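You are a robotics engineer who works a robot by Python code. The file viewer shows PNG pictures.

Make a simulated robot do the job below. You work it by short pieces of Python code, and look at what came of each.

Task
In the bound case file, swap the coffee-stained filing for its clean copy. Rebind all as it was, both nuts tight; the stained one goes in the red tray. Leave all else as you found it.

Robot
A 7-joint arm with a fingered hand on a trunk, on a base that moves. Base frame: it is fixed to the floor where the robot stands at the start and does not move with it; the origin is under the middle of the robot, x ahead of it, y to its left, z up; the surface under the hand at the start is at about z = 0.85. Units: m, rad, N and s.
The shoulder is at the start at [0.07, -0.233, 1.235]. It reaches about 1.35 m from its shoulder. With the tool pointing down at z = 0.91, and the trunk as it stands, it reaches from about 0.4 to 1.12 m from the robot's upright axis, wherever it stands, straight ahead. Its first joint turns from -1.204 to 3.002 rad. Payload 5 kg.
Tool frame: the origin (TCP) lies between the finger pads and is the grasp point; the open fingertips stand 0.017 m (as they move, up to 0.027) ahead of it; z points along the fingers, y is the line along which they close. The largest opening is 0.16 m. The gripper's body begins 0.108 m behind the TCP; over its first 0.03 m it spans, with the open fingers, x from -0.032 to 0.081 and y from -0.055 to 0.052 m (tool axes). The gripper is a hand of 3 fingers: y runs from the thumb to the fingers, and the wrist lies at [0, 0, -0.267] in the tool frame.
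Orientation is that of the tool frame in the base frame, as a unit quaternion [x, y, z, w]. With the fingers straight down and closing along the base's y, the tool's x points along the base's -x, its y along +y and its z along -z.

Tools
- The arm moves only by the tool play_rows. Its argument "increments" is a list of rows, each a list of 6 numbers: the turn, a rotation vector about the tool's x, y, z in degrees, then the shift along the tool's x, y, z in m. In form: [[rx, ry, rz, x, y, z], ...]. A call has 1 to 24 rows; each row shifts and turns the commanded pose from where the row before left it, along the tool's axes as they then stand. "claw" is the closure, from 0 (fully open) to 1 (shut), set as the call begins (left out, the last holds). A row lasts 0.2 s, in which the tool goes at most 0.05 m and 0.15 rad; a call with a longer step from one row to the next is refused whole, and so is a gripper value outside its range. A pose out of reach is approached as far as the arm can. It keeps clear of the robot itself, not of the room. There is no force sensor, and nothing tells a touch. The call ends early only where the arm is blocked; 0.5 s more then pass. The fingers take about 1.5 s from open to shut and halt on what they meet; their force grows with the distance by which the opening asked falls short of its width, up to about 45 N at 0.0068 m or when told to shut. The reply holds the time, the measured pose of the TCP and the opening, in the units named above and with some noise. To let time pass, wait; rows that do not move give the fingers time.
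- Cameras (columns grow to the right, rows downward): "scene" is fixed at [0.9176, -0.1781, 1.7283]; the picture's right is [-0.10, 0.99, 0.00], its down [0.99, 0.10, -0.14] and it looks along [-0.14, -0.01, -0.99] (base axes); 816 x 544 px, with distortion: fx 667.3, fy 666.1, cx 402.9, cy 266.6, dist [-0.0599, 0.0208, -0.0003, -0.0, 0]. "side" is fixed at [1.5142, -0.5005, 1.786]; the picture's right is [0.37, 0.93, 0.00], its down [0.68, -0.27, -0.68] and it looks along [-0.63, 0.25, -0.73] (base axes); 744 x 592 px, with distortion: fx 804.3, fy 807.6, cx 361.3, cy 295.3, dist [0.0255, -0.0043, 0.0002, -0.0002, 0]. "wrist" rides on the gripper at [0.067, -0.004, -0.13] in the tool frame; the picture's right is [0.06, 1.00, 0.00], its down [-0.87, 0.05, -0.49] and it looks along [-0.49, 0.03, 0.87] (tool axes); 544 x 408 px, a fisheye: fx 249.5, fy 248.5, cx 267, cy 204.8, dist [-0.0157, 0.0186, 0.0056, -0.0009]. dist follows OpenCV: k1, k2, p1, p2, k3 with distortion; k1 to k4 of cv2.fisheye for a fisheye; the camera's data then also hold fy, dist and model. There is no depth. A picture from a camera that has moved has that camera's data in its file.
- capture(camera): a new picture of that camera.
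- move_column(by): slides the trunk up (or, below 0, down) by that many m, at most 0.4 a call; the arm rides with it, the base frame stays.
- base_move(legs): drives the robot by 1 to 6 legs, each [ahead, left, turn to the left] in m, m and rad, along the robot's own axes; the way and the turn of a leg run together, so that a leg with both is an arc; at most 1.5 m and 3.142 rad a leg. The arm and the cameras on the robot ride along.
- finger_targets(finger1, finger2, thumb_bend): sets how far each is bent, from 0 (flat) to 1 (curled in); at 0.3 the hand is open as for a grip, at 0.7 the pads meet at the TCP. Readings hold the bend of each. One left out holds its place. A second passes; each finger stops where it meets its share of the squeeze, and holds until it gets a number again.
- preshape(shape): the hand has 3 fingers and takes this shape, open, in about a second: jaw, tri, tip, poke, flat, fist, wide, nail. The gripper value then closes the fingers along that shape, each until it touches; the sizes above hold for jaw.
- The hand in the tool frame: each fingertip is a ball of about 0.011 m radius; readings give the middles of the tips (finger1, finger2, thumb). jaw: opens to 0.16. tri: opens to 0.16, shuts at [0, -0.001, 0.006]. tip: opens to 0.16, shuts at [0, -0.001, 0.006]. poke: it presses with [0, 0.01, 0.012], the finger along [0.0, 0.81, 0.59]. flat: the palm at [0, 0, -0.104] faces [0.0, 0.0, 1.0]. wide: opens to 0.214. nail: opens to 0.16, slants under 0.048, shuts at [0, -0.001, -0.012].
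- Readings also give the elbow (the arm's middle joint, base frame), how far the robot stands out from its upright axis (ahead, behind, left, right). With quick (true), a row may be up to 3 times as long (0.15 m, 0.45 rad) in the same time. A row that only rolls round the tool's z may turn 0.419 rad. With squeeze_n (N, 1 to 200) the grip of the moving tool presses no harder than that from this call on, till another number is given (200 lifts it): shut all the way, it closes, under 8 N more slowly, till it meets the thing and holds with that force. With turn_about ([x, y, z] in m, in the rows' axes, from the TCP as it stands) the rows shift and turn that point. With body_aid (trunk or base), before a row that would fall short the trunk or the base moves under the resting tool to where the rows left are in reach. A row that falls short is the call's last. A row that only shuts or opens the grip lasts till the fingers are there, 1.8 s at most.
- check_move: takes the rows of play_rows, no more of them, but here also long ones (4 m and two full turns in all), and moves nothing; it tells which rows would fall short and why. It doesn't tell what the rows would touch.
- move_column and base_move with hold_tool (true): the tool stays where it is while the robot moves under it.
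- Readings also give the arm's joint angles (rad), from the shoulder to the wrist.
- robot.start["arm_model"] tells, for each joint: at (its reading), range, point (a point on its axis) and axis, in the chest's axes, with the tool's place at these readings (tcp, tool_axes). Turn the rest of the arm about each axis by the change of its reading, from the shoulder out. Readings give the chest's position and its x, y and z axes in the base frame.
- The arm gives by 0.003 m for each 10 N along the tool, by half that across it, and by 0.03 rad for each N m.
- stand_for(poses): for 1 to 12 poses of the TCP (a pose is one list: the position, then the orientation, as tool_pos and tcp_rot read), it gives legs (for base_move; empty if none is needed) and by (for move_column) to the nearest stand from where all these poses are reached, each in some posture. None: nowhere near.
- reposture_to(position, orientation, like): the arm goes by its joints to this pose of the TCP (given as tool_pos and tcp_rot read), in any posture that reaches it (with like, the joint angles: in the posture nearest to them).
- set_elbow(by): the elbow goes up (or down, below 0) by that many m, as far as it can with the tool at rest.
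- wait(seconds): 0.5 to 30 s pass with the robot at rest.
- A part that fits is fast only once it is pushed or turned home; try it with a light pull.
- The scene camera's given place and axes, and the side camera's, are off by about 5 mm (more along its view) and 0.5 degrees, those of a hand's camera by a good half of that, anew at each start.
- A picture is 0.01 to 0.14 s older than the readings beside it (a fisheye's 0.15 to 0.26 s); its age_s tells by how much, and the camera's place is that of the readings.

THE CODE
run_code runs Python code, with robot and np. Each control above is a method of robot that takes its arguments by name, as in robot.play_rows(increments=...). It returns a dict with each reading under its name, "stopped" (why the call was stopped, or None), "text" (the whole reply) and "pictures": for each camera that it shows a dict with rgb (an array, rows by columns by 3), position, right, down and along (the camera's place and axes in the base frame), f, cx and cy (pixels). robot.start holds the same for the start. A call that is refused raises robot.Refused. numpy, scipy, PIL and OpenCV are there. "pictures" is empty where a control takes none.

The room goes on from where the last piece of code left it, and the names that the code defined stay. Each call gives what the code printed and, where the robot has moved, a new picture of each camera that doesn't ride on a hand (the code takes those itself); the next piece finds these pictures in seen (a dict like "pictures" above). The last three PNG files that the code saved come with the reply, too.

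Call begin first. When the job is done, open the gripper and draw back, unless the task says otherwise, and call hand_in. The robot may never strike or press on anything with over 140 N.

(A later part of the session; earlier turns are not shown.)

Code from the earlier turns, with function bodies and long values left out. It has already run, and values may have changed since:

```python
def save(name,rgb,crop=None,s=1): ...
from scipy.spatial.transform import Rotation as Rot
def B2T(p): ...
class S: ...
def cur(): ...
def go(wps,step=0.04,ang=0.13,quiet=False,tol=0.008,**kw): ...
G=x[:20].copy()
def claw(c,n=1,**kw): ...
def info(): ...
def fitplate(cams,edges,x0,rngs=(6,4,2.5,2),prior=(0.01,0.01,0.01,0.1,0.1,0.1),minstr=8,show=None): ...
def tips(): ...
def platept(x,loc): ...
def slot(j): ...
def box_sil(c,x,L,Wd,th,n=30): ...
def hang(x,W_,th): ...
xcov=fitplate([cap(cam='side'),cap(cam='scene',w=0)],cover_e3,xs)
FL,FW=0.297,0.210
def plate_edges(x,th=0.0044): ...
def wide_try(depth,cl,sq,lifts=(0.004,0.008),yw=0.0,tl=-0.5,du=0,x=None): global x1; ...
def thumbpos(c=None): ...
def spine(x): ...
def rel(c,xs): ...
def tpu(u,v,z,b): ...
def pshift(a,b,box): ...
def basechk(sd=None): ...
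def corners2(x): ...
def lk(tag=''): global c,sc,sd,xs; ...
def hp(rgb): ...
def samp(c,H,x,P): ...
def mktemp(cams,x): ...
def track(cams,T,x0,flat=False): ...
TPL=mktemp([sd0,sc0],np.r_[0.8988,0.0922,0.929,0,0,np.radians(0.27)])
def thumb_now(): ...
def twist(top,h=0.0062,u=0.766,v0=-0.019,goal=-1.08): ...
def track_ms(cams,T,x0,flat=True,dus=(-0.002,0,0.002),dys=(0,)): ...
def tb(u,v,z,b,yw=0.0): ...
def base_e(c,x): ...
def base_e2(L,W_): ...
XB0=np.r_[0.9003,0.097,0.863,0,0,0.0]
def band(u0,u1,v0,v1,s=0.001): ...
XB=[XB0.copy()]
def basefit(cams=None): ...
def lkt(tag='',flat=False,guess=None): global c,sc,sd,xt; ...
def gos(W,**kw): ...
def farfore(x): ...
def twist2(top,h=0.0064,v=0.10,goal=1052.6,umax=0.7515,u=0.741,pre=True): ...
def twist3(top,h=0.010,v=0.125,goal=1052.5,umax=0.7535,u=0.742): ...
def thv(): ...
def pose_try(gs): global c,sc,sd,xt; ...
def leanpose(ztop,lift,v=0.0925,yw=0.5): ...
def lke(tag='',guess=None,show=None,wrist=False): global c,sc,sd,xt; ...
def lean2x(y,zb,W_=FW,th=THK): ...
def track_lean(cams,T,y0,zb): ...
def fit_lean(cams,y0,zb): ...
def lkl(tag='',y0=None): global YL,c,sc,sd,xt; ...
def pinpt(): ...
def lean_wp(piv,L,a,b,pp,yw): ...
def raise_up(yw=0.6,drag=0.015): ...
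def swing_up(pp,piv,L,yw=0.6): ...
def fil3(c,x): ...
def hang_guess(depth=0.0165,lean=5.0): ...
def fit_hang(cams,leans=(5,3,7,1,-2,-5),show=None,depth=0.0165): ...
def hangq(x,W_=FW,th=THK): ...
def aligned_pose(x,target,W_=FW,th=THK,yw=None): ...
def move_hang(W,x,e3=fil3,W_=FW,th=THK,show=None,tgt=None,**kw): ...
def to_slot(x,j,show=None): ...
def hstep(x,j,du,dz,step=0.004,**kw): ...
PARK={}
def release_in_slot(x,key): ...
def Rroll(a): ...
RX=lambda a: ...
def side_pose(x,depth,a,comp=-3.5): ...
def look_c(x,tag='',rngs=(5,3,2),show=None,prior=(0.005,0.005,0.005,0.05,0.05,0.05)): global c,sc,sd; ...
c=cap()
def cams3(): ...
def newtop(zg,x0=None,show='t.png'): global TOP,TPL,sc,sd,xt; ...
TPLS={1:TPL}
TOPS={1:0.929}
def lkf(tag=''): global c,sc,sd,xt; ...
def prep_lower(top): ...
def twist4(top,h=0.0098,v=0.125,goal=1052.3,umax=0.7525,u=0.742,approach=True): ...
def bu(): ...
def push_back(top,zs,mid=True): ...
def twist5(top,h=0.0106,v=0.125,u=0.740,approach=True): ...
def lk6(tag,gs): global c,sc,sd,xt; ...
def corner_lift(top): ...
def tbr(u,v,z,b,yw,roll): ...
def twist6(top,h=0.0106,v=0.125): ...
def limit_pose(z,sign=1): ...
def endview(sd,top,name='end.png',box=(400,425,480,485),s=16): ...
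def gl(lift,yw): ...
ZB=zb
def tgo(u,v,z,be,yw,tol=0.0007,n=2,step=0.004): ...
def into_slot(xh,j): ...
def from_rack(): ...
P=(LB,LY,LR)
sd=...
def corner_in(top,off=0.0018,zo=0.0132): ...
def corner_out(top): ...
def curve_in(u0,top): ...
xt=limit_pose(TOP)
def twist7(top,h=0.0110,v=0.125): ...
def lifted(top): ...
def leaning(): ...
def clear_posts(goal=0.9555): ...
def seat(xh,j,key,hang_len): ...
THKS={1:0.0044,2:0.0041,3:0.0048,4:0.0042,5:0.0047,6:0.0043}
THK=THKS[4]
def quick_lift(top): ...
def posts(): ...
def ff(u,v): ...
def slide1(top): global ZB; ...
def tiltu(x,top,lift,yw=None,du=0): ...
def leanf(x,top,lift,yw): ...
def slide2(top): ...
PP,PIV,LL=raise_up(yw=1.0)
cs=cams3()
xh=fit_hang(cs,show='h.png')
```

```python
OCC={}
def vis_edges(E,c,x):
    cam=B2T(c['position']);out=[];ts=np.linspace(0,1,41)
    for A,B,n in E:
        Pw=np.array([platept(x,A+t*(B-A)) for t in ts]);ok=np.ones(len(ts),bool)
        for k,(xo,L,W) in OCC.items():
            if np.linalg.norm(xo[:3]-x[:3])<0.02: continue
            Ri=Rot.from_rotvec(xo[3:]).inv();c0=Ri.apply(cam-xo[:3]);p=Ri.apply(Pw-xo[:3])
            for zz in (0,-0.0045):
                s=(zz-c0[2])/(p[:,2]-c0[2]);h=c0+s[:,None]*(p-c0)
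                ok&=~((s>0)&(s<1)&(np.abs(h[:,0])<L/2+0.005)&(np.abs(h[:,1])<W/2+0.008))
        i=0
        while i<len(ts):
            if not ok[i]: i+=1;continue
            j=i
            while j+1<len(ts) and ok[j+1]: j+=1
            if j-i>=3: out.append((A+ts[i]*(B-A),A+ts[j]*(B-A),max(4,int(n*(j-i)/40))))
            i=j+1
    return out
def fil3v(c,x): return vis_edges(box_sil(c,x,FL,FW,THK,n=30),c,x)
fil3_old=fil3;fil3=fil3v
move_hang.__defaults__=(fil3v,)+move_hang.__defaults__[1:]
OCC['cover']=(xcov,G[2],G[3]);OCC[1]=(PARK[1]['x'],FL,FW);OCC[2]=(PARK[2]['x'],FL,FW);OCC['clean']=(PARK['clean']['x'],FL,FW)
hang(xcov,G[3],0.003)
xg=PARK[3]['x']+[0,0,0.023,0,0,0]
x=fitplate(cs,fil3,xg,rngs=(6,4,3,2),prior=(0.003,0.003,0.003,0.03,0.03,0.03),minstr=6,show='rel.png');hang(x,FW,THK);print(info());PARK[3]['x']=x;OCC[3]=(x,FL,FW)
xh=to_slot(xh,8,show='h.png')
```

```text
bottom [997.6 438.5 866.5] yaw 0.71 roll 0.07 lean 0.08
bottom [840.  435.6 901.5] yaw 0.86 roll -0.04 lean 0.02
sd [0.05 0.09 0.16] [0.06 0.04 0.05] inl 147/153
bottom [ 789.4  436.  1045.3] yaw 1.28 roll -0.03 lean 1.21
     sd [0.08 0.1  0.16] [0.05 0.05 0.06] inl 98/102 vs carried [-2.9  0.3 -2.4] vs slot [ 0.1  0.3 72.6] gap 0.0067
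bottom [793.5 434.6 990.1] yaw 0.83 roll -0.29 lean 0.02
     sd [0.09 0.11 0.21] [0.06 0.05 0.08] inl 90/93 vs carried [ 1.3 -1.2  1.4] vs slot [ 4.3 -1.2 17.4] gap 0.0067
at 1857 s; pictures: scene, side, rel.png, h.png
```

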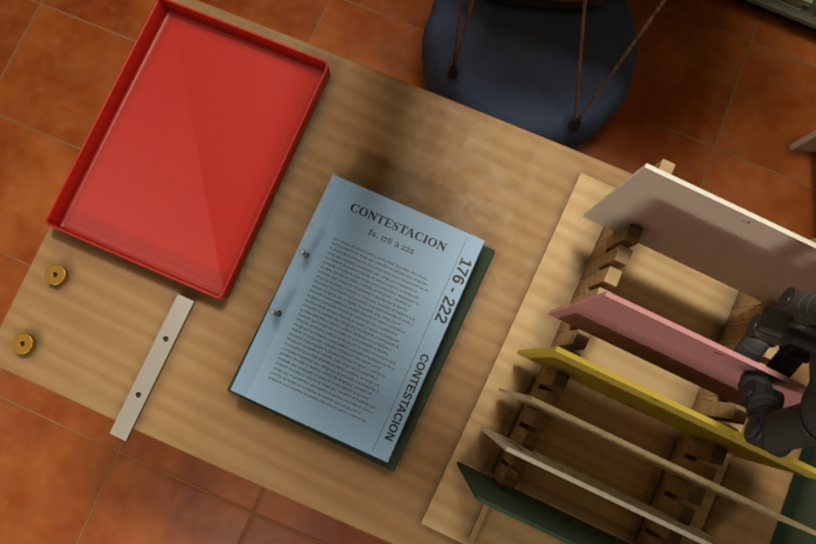

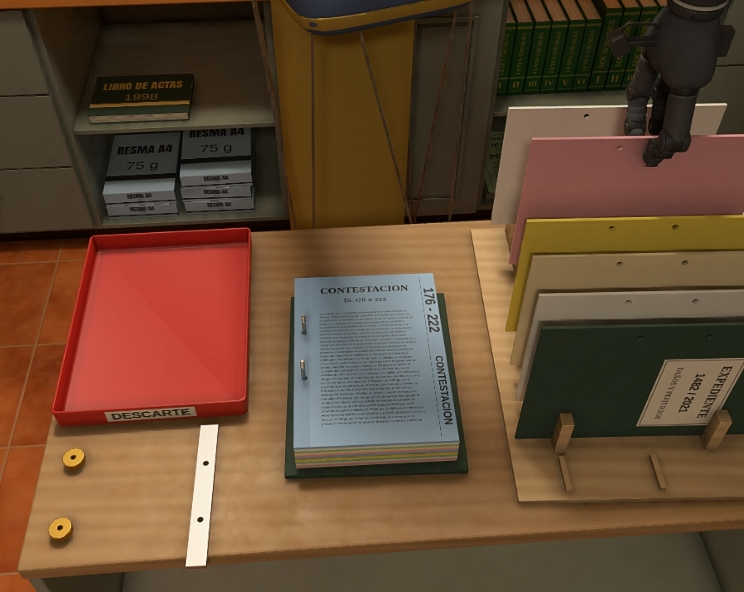

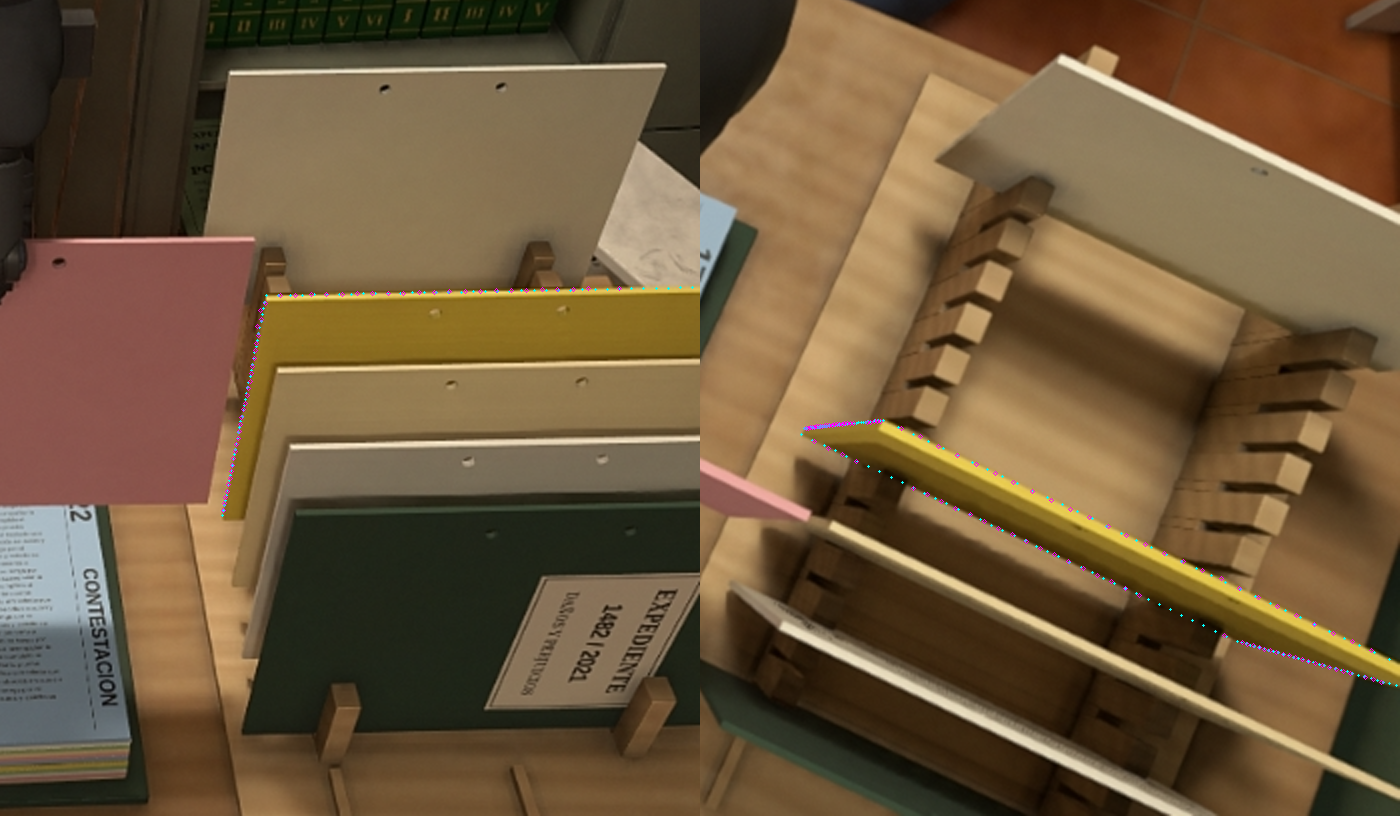

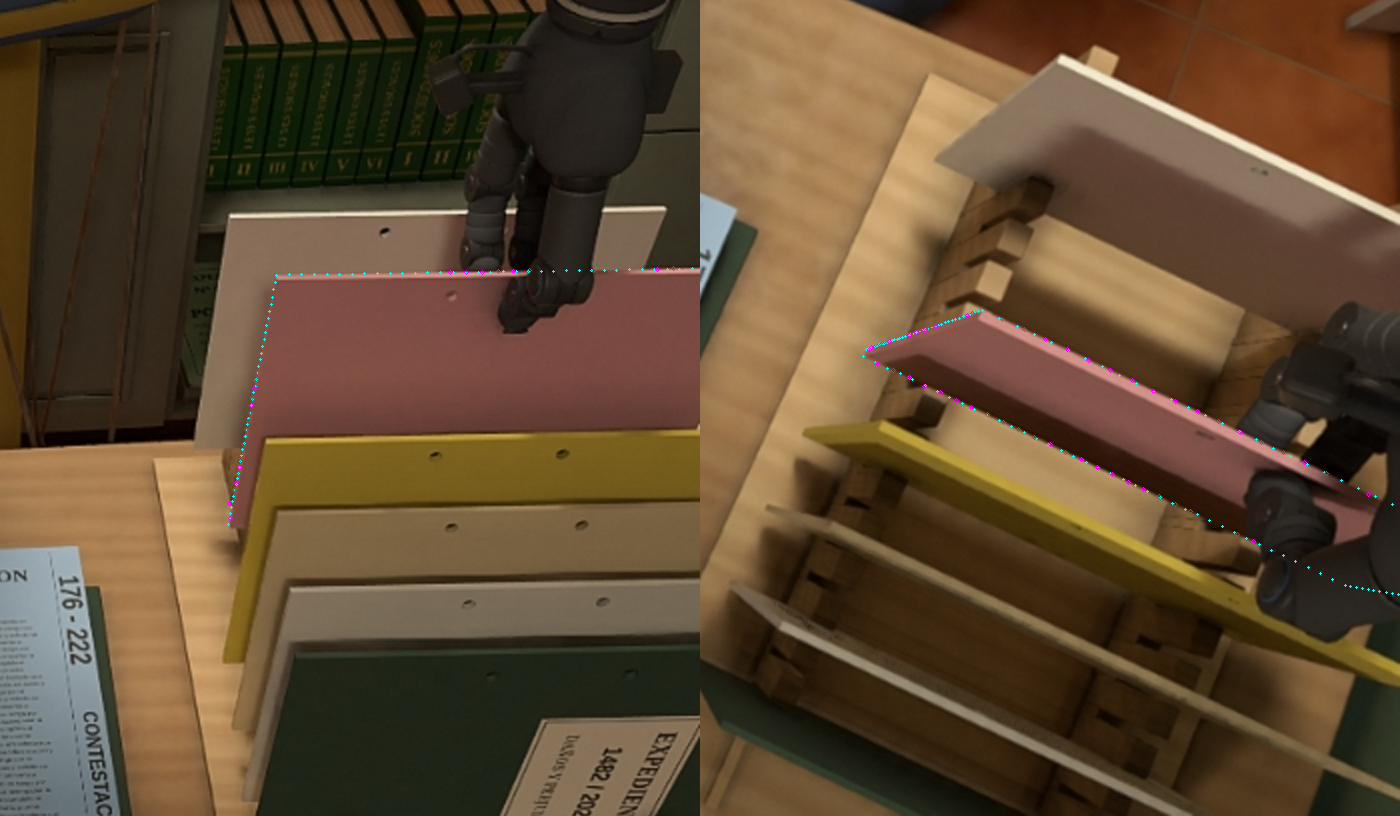

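```python
xh=into_slot(xh,8)
xh=move_hang([(cur()+[0.001,0,-0.03],None)],xh,tgt=slot(8),step=0.006,show='h.png')
print(cur()[2]-hangq(xh,FW,THK)[0][2])
```

```text
bottom [792.9 434.6 975.8] yaw 0.78 roll -0.02 lean -0.12
     sd [0.09 0.1  0.22] [0.06 0.05 0.08] inl 93/104 vs carried [0.5 0.  0. ] vs slot [ 3.6 -1.2  3. ] gap 0.0067
bottom [788.1 434.6 975.7] yaw 0.79 roll -0.06 lean -0.22
     sd [0.09 0.1  0.22] [0.05 0.05 0.07] inl 98/117 vs carried [ 0.3 -0.   0. ] vs slot [-1.1 -1.2  3. ] gap 0.0067
bottom [787.9 436.  966.6] yaw 0.7 roll 0.29 lean -0.12
     sd [0.1  0.09 0.27] [0.05 0.05 0.07] inl 94/118 vs carried [-0.1  1.4 -1.1] vs slot [-1.3  0.2 -6.1] gap 0.0067
bottom [788.6 436.4 933.4] yaw 0.72 roll 0.02 lean -0.11
     sd [0.09 0.1  0.19] [0.05 0.05 0.08] inl 100/108 vs carried [-0.3  0.4 -3.2] vs slot [ -0.6   0.6 -39.3] gap 0.0067
0.19818965191395277
at 1864 s; pictures: scene, side, h.png
```

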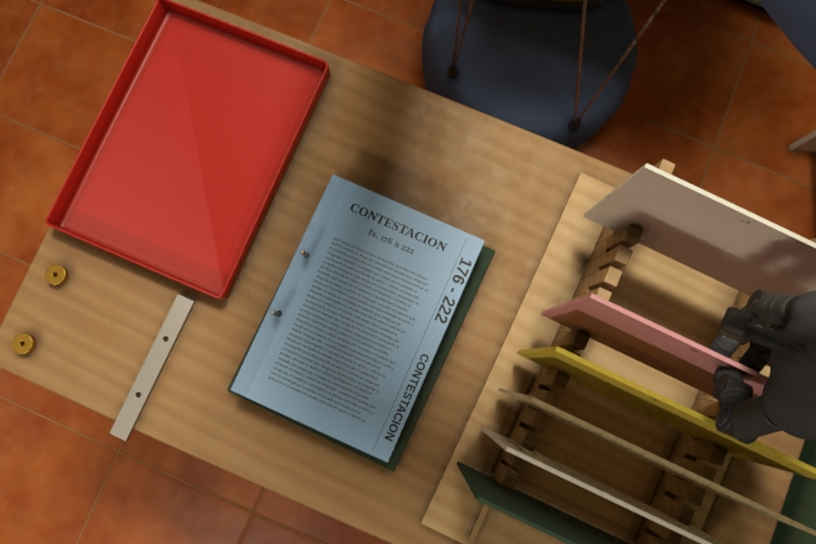

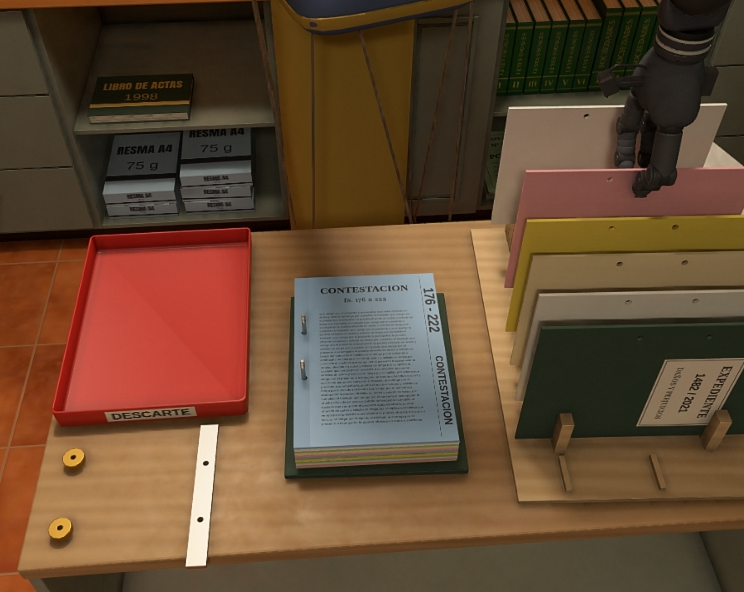

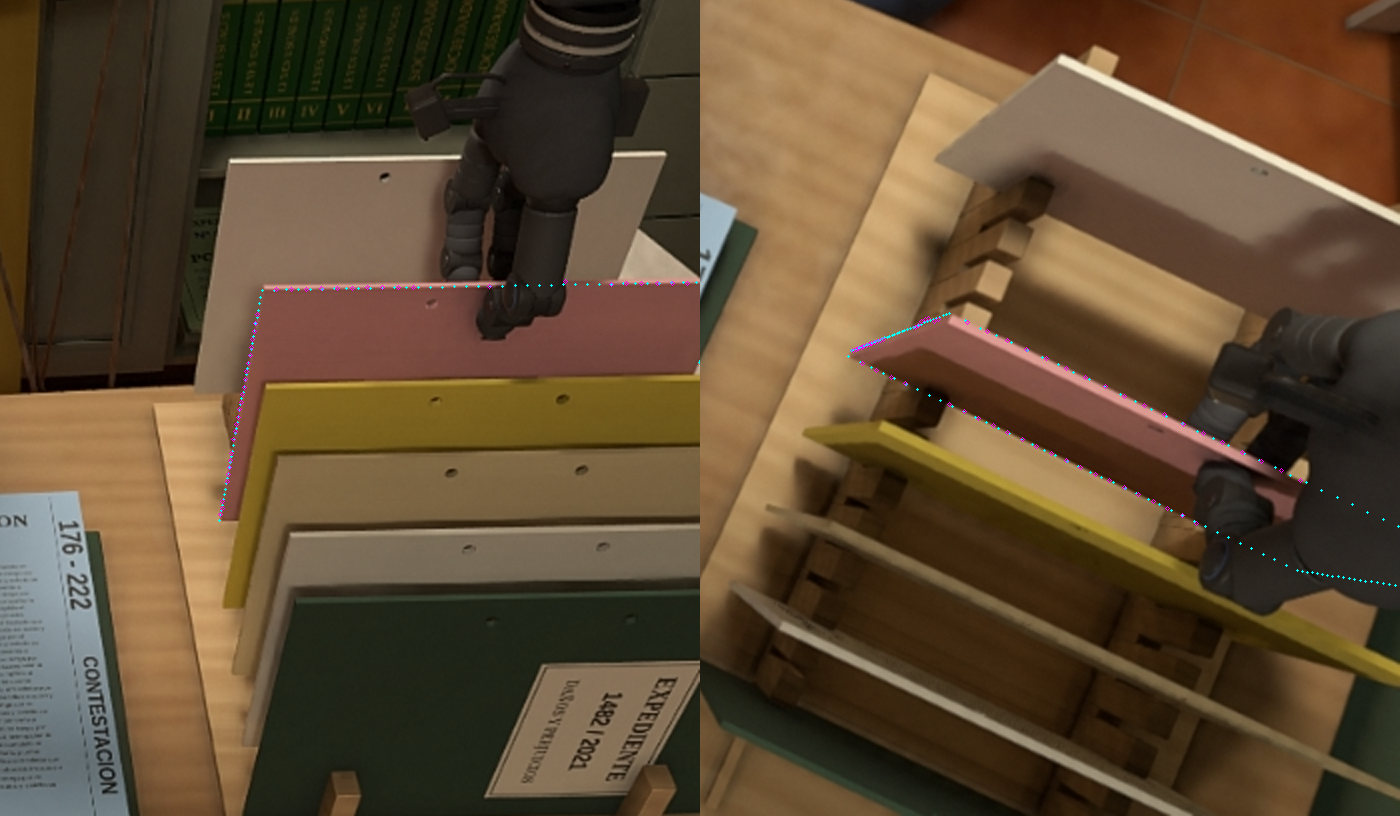

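```python
xh=xh+[0,0,0.0035,0,0,0]
x3=seat(xh,8,4,0.1940);OCC[4]=(x3,FL,FW)
THK=THKS[5]
newtop(0.9115,x0=limit_pose(0.9115));TPLS[5]=TPL;TOPS[5]=TOP;print(TOPS,farfore(xt),farfore(limit_pose(0.92)))
endview(sd,TOP,box=(395,425,475,485))
```

```text
down -0.0239
[[14.8, 19.8, 6.0], [-14.8, 20.5, 5.8], [0.3, -22.5, 4.5]]
bottom [788.3 435.6 909.1] yaw 0.82 roll 0.11 lean 0.02
bottom [788.3 435.7 909.2] yaw 0.82 roll 0.14 lean 0.07
sd [0.08 0.09 0.16] [0.05 0.04 0.07] inl 114/121
top pos [888.5  91.3 911.6] rot [-0.02  0.02  2.38] sd [0.06 0.04 0.14] [0.05 0.05 0.02] inl 216/216
base [-8.81 -1.74  1.06]
{1: 0.929, 2: np.float64(0.9246926430739111), 3: np.float64(0.9205826601886401), 4: np.float64(0.9157177864387614), 5: np.float64(0.9115943974337783)} 1033.043692918512 1031.7675607939104
at 1871 s; pictures: scene, side, rel.png, t.png, end.png
```

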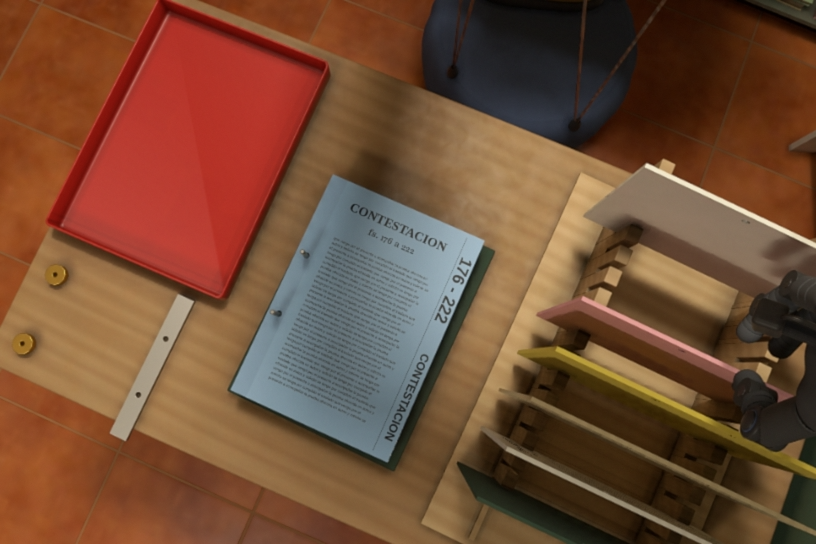

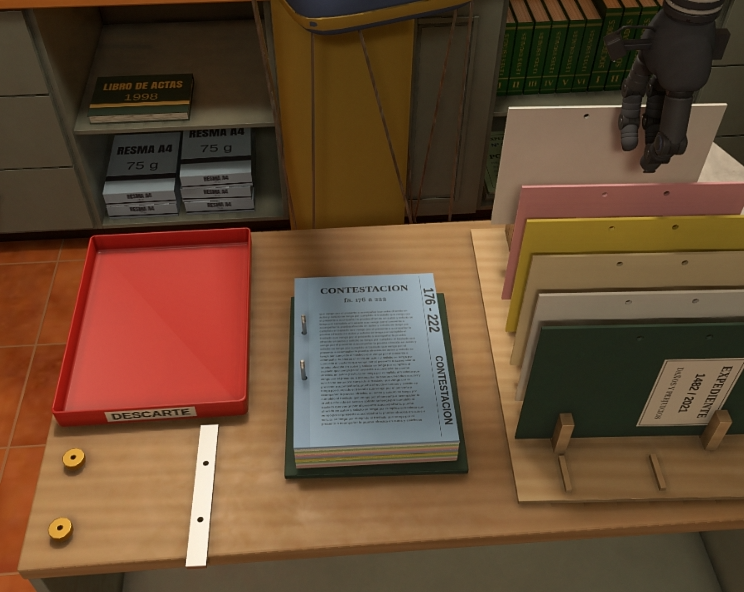

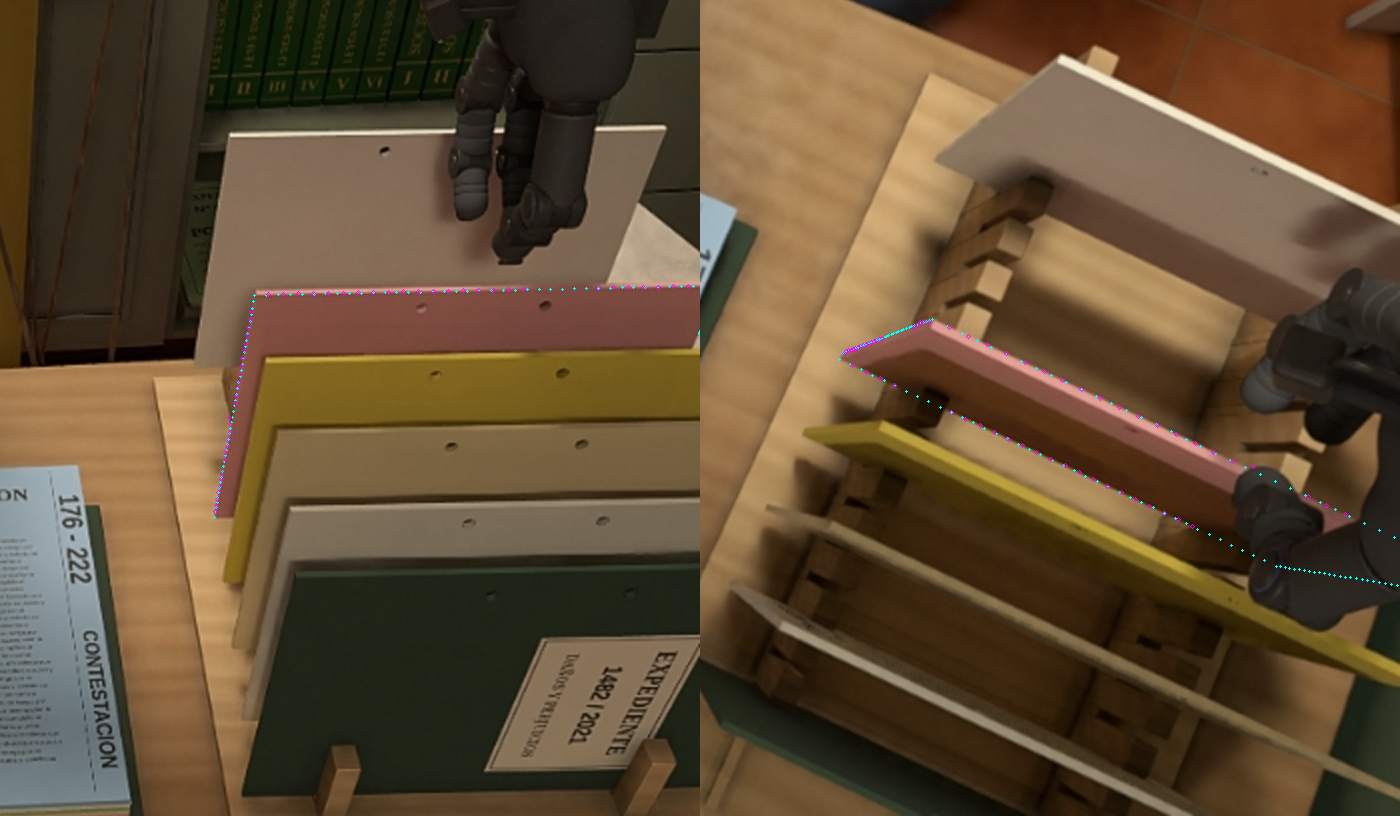

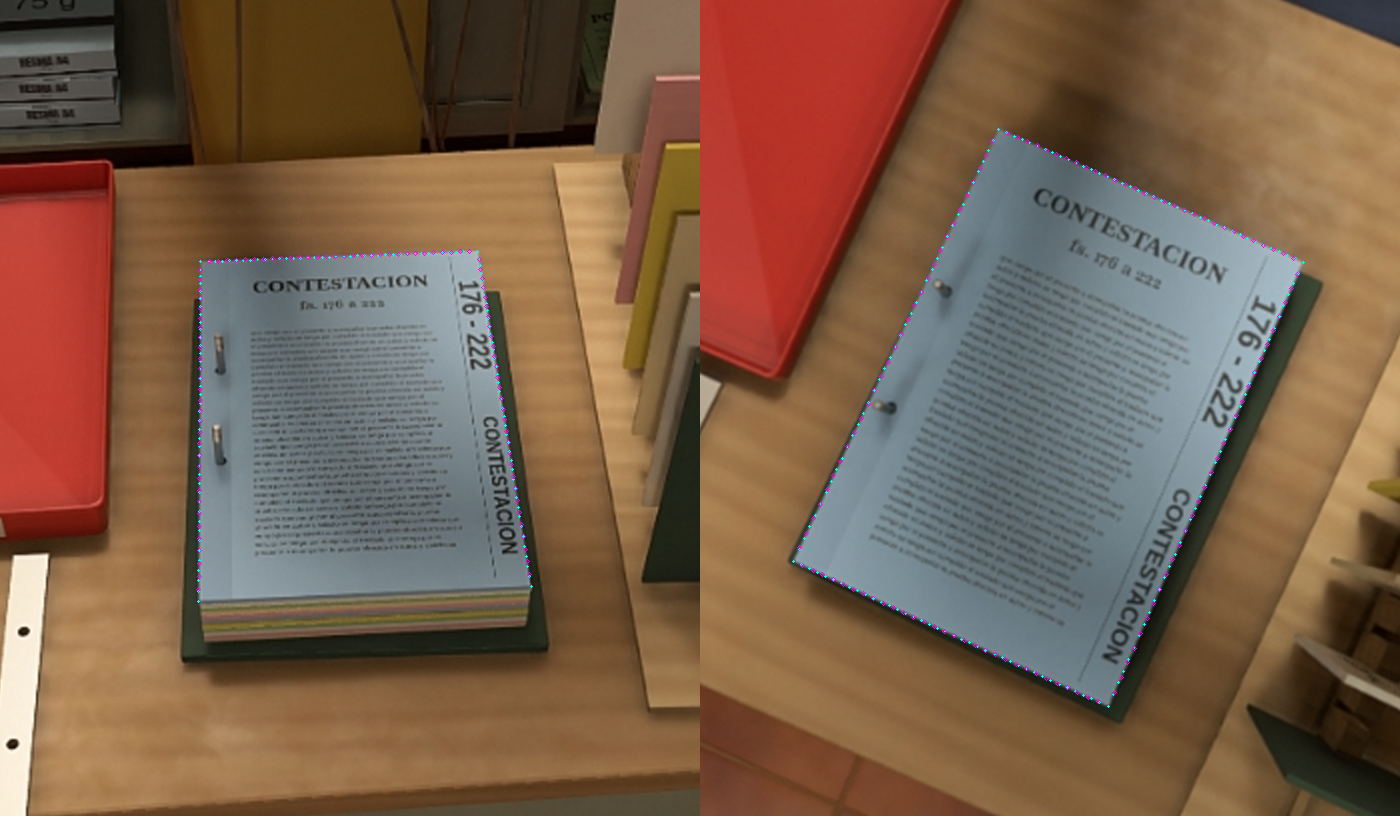

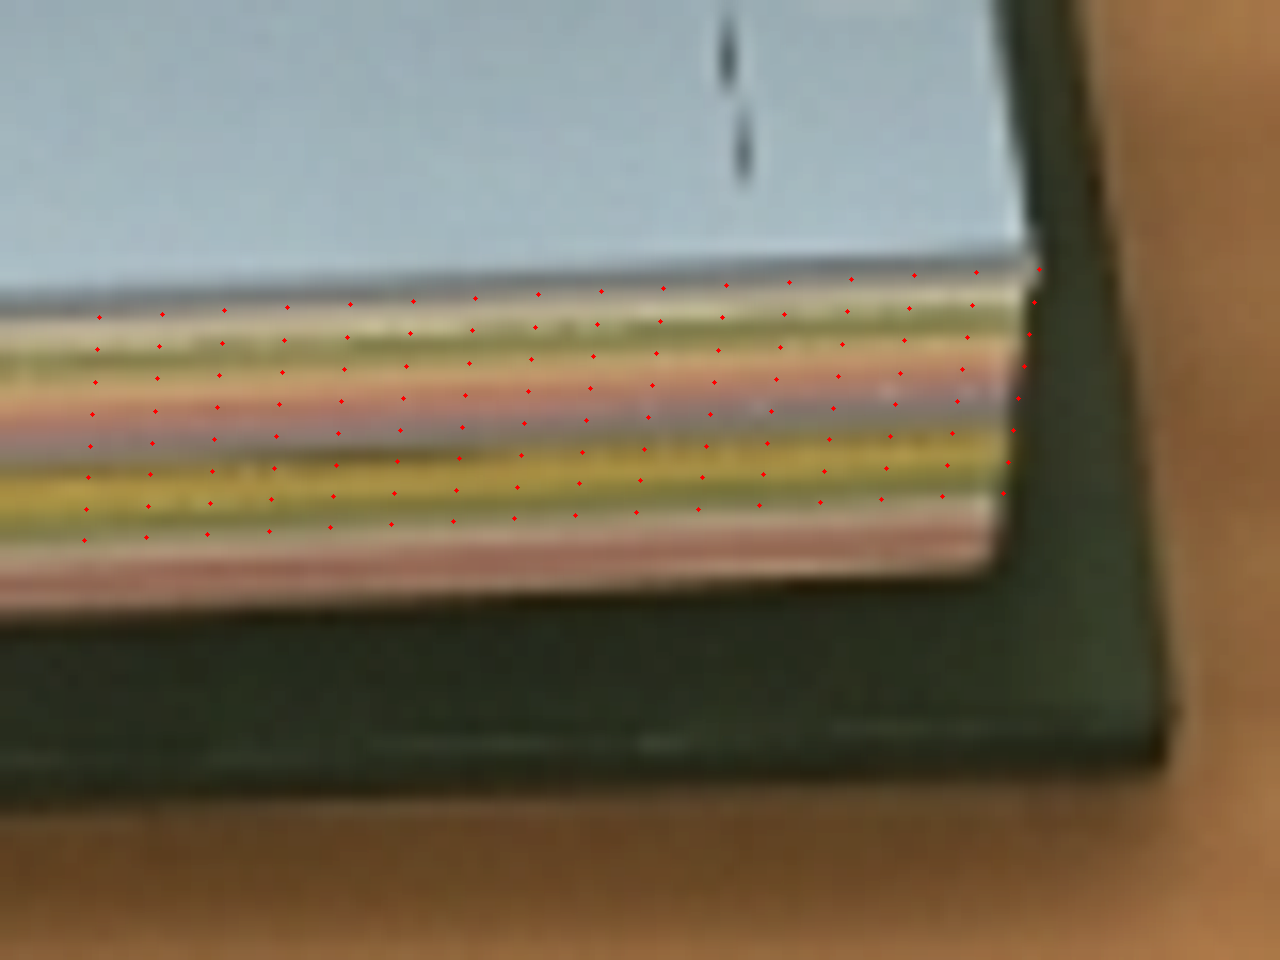

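```python
PARK[4]['x']=PARK[4]['x']+[0,0,0.0035,0,0,0];OCC[4]=(PARK[4]['x'],FL,FW)
from_rack()
twist7(TOP,h=0.0110)
```

```text
[[14.8, 22.7, 6.2], [-14.0, 22.2, 5.9], [0.2, -23.0, 5.7]]
goal 1042.5
z vision 0.0109 reading 0.0096
0.738 thumb [737.3 123.5 922.9] [-22.1, 5.4] u 893.1 yaw 0.75 far 1040.4 q 0.42 base [-8.8  -1.79  1.04]
0.7393 thumb [739.3 124.3 922.1] [-22.7, 5.2] u 893.9 yaw 0.2 far 1042.1 q 0.41 base [-8.8  -1.74  1.03]
0.74 thumb [740.3 123.1 922.5] [-24.7, 5.6] u 894.5 yaw -0.17 far 1043.3 q 0.4 base [-8.79 -1.72  1.01]
done thumb [719.6 123.8 921.2] [-23.2, 4.9] u 894.5 yaw -0.15 far 1043.2 q 0.39 base [-8.79 -1.69  1.01]
at 1889 s; pictures: scene, side, end.png
```

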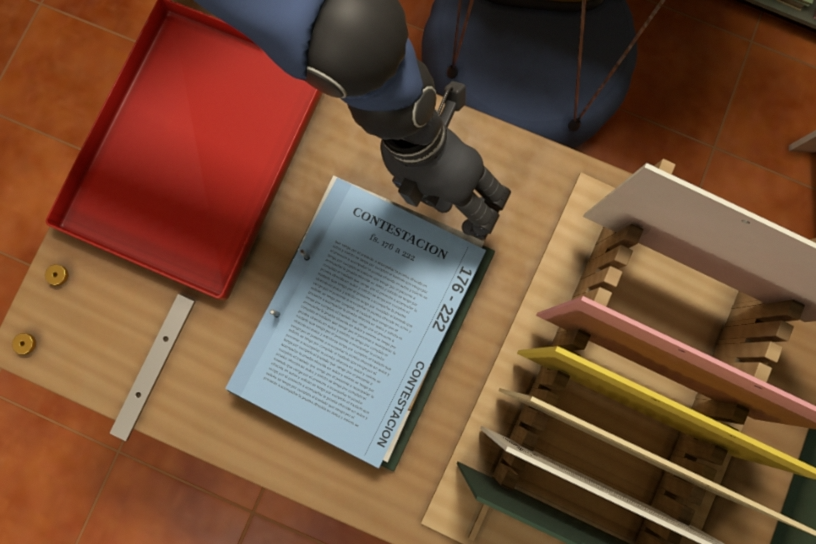

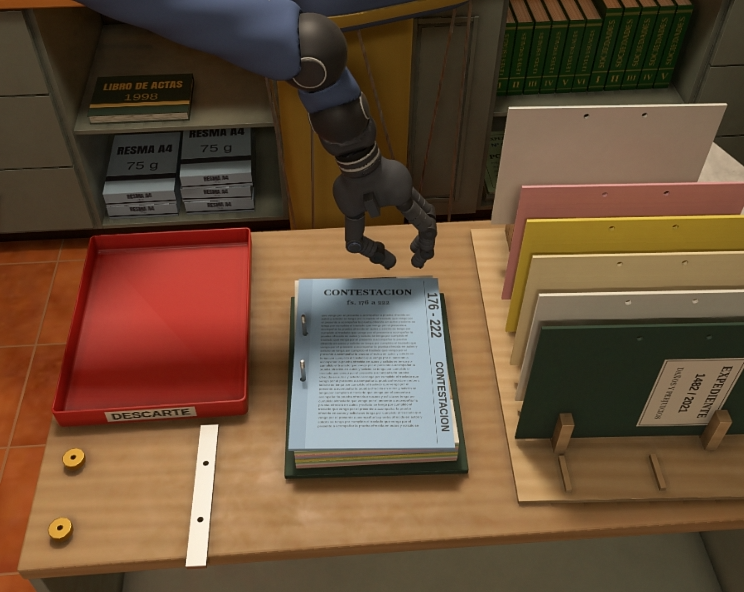

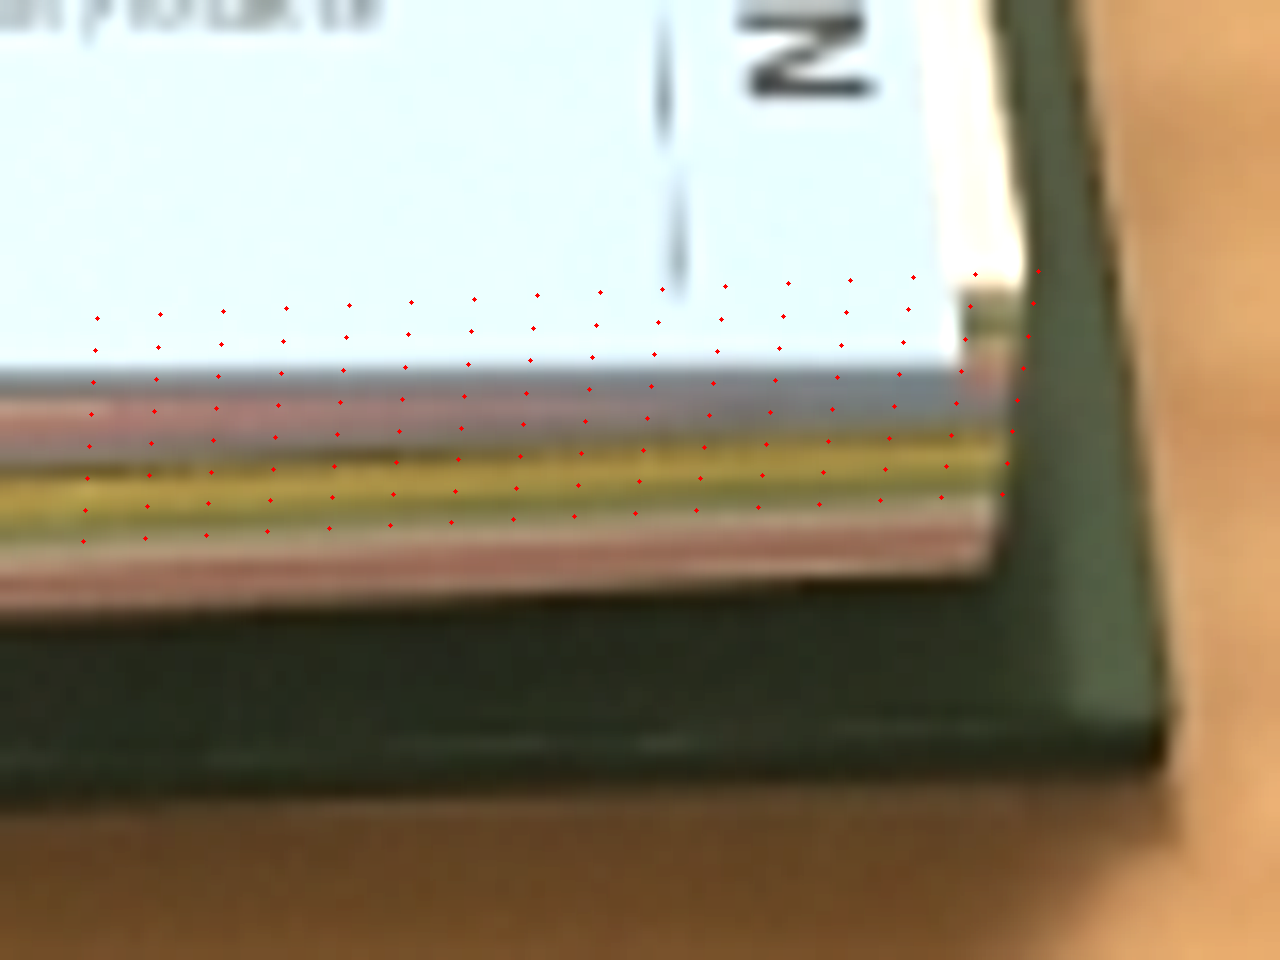

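```python
def quick_lift(top):
    zb=top-THK;uc,vv,dz=S.cin;y0=np.degrees(posts()[2])
    go([tbr(uc+du_,vv,zb+z_+dz,*P) for du_,z_ in ((0,0.002),(-0.0008,0.0063),(-0.003,0.0093),(-0.0057,0.0122))],step=0.004,quiet=True)
    lk6('in',gl(0.023,y0-0.3)+gl(0.019,y0+1.2)[:2]+[limit_pose(top)])
    if S.tq>0.72 or platept(xt,[FL/2,FW/2,0])[2]<top+0.014: raise RuntimeError('slipped off?')
    lag=S.th[0]-(uc-0.0057);print('lag',round(lag*1000,1))
    if lag>0.0018: raise RuntimeError('hooked?')
    go([tbr(uc-0.0088,vv,zb+0.0150+dz,*P),tbr(uc-0.0125,vv,zb+0.0168+dz,*P)],step=0.003,quiet=True);lk6('in',[xt]+gl(0.030,y0+1.3)+[limit_pose(top)])
x00=xt.copy();off=corner_in(TOP,off=0.0008);print(off,S.cin)
zb=TOP-THK;uc,vv,dz=S.cin
try:
    if off<2.5: quick_lift(TOP)
    else: lkf('not lifted')
finally: save('w.png',c['rgb'],None,2);save('sd.png',sd['rgb'],(270,340,510,500),6)
```

```text
offset vision 11.4 reading 11.4 z -11.6 -11.9
offset vision 8.5 reading 8.7 z -12.9 -13.8
offset vision 4.9 reading 4.7 z -13.0 -12.9
offset vision 2.5 reading 1.1 z -13.5 -14.8
1.7826196257506588 (np.float64(1.0438118708671176), np.float64(0.1833079129081408), np.float64(-0.0010911151254841766))
in thumb [1038.8  182.3  917.2] [-22.4, 5.0] rot [ 1.47 -2.35  2.67] [[744.7, -20.6, 911.5], [1041.2, -6.9, 923.8], [1031.3, 202.9, 929.0]] q 0.45 base [-8.83 -1.73  1.  ]
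lag 0.7
in thumb [1031.7  182.4  922. ] [-22.4, 5.0] rot [ 4.85 -1.49  2.57] [[744.6, -20.1, 911.7], [1041.2, -7.2, 920.0], [1031.6, 201.9, 937.6]] q 0.55 base [-8.8  -1.68  0.97]
at 1906 s; pictures: scene, side, w.png, sd.png
```

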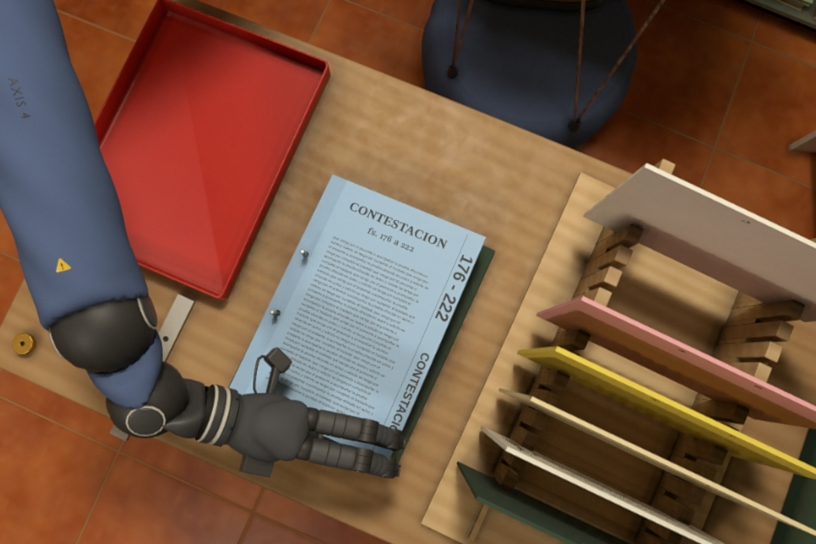

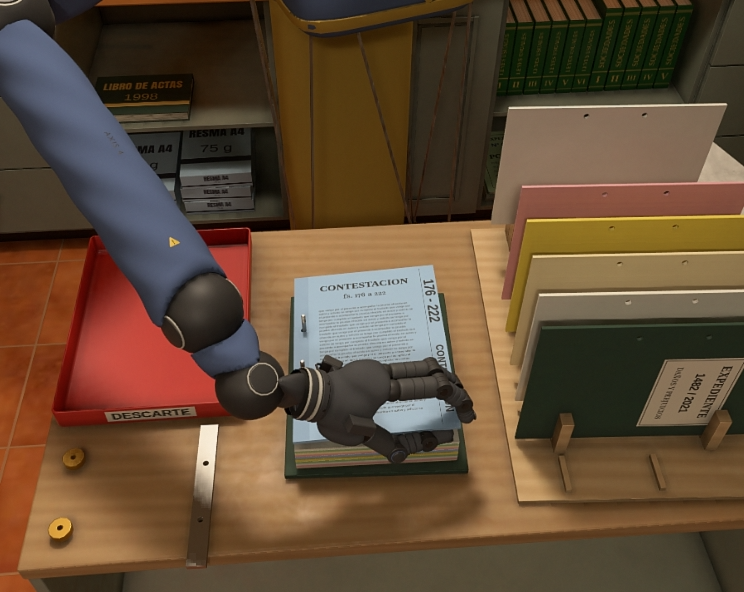

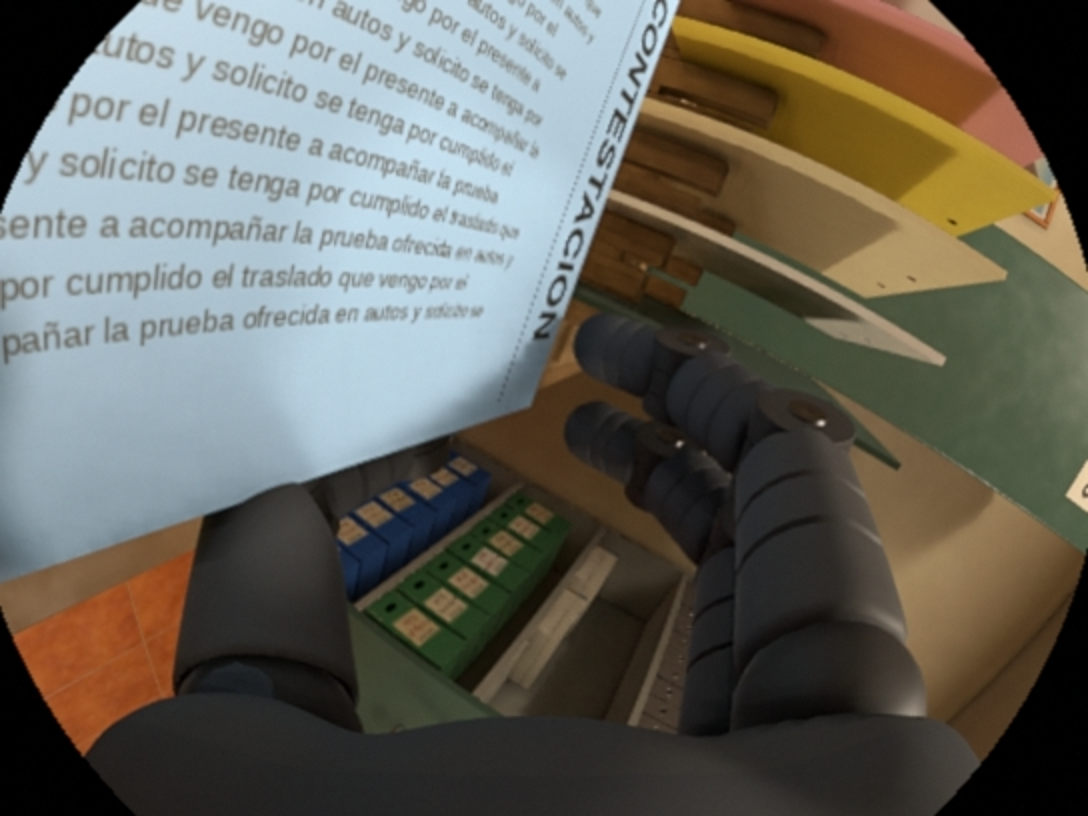

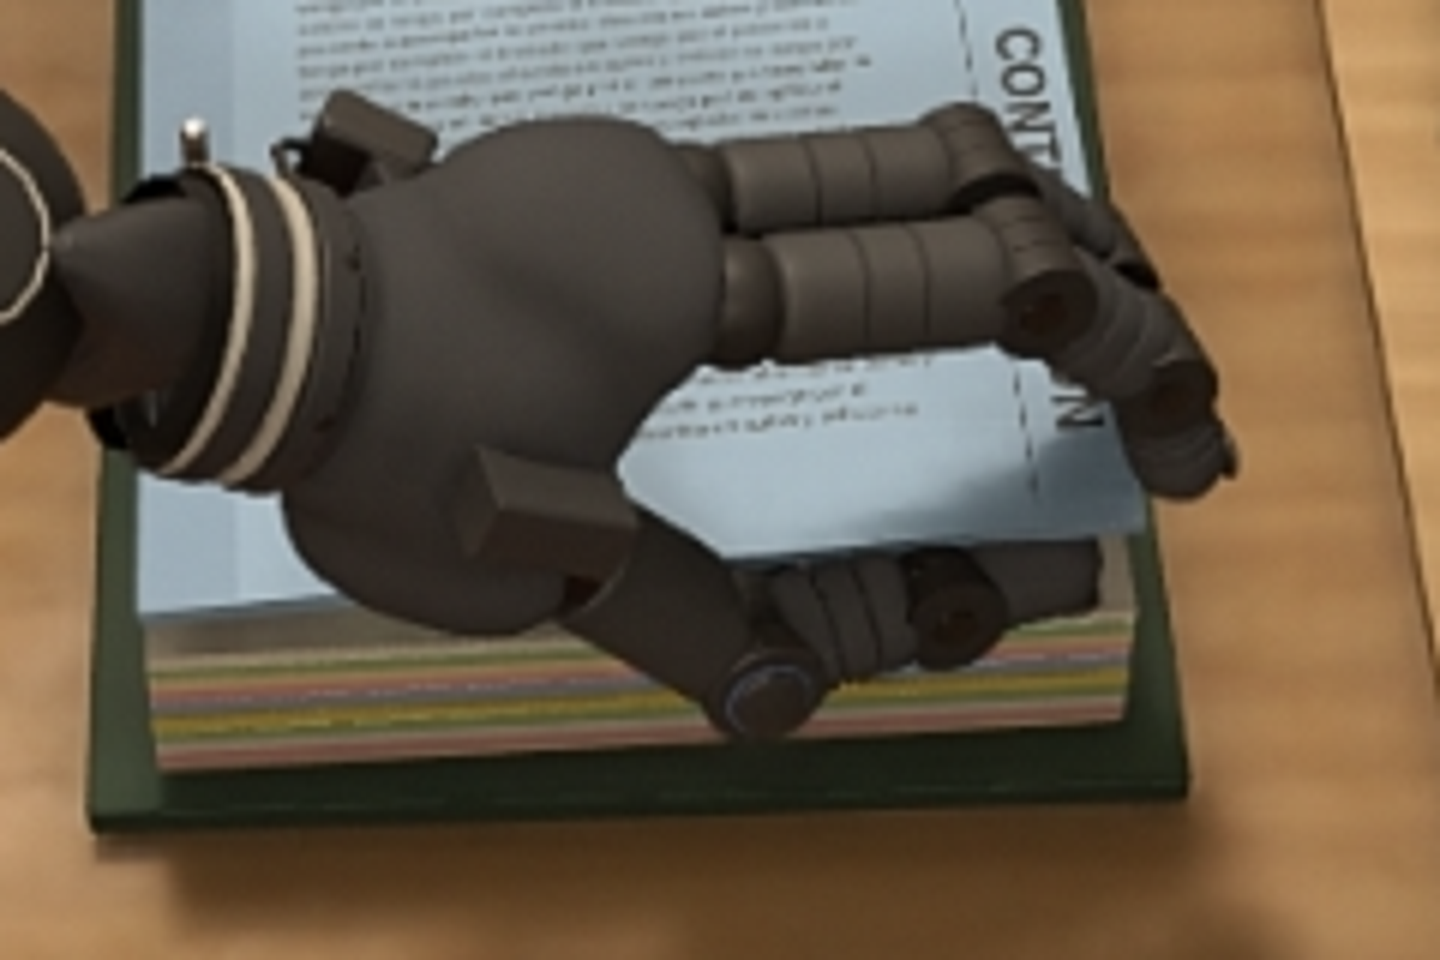

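```python
try:
    slide1(TOP);save('w0.png',c['rgb'],None,2);slide2(TOP)
finally: save('w.png',c['rgb'],None,2)
```

```text
turned thumb [1028.3  175.7  920.2] [-22.4, 5.0] rot [ 0.04 -4.99  1.4 ] [[744.9, -18.1, 911.7], [1040.7, -10.9, 937.6], [1035.6, 199.1, 937.5]] q 0.4 base [-8.91 -1.73  0.99]
mid thumb [1030.7   88.2  918.8] [-22.4, 5.0] rot [-0.   -4.87  1.24] [[744.8, -17.8, 911.7], [1040.7, -11.4, 936.9], [1036.2, 198.6, 936.7]] q 0.41 base [-8.85 -1.65  1.02]
near spine thumb [1033.3   18.4  919.2] [-22.9, 5.1] rot [-0.02 -4.88  1.13] [[744.8, -17.5, 911.8], [1040.7, -11.6, 937.1], [1036.5, 198.3, 936.8]] q 0.36 base [-8.84 -1.64  1.04]
spine thumb [966.9 -10.  917.9] [-22.9, 5.1] yaw,tilt [0.8  6.36] holes [[852.3, -0.1, 928.3], [932.3, 1.1, 928.3]] spine [892.5 -12.9 934.5] q 0.37 base [-8.82 -1.74  1.02]
before post thumb [958.  -13.8 926.9] [-23.0, 5.2] yaw,tilt [1.28 8.32] holes [[853.0, 0.0, 935.0], [932.9, 1.8, 935.0]] spine [893.3 -12.3 941.6] q 0.35 base [-8.8  -1.76  1.04]
at post thumb [947.4 -15.6 928.4] [-23.0, 5.2] yaw,tilt [1.28 8.72] holes [[852.3, -0.1, 936.3], [932.2, 1.7, 936.3]] spine [892.5 -12.3 943.1] q 0.35 base [-8.8  -1.75  1.04]
past post thumb [914.8 -14.4 926.8] [-23.0, 5.2] yaw,tilt [1.27 8.87] holes [[852.2, -0.1, 936.8], [932.2, 1.7, 936.8]] spine [892.5 -12.3 943.6] q 0.35 base [-8.8  -1.76  1.03]
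deep thumb [893.7  -0.2 925.8] [-22.8, 4.6] yaw,tilt [1.3  9.57] holes [[852.9, -0.2, 939.2], [932.9, 1.7, 939.2]] spine [893.2 -12.3 946.2] q 0.39 base [-8.81 -1.76  1.03]
[[15.6, 5.0, 4.4], [-15.1, 3.9, 3.4], [0.3, -17.6, 2.8]] 0.0085
pinched thumb [893.1  -0.2 926.6] [-17.6, 2.8] yaw,tilt [ 1.2  10.53] holes [[852.7, -0.8, 942.4], [932.6, 0.9, 942.4]] spine [892.9 -12.8 949.6] q 0.37 base [-8.81 -1.77  1.03]
at 1936 s; pictures: scene, side, w0.png, w.png
```

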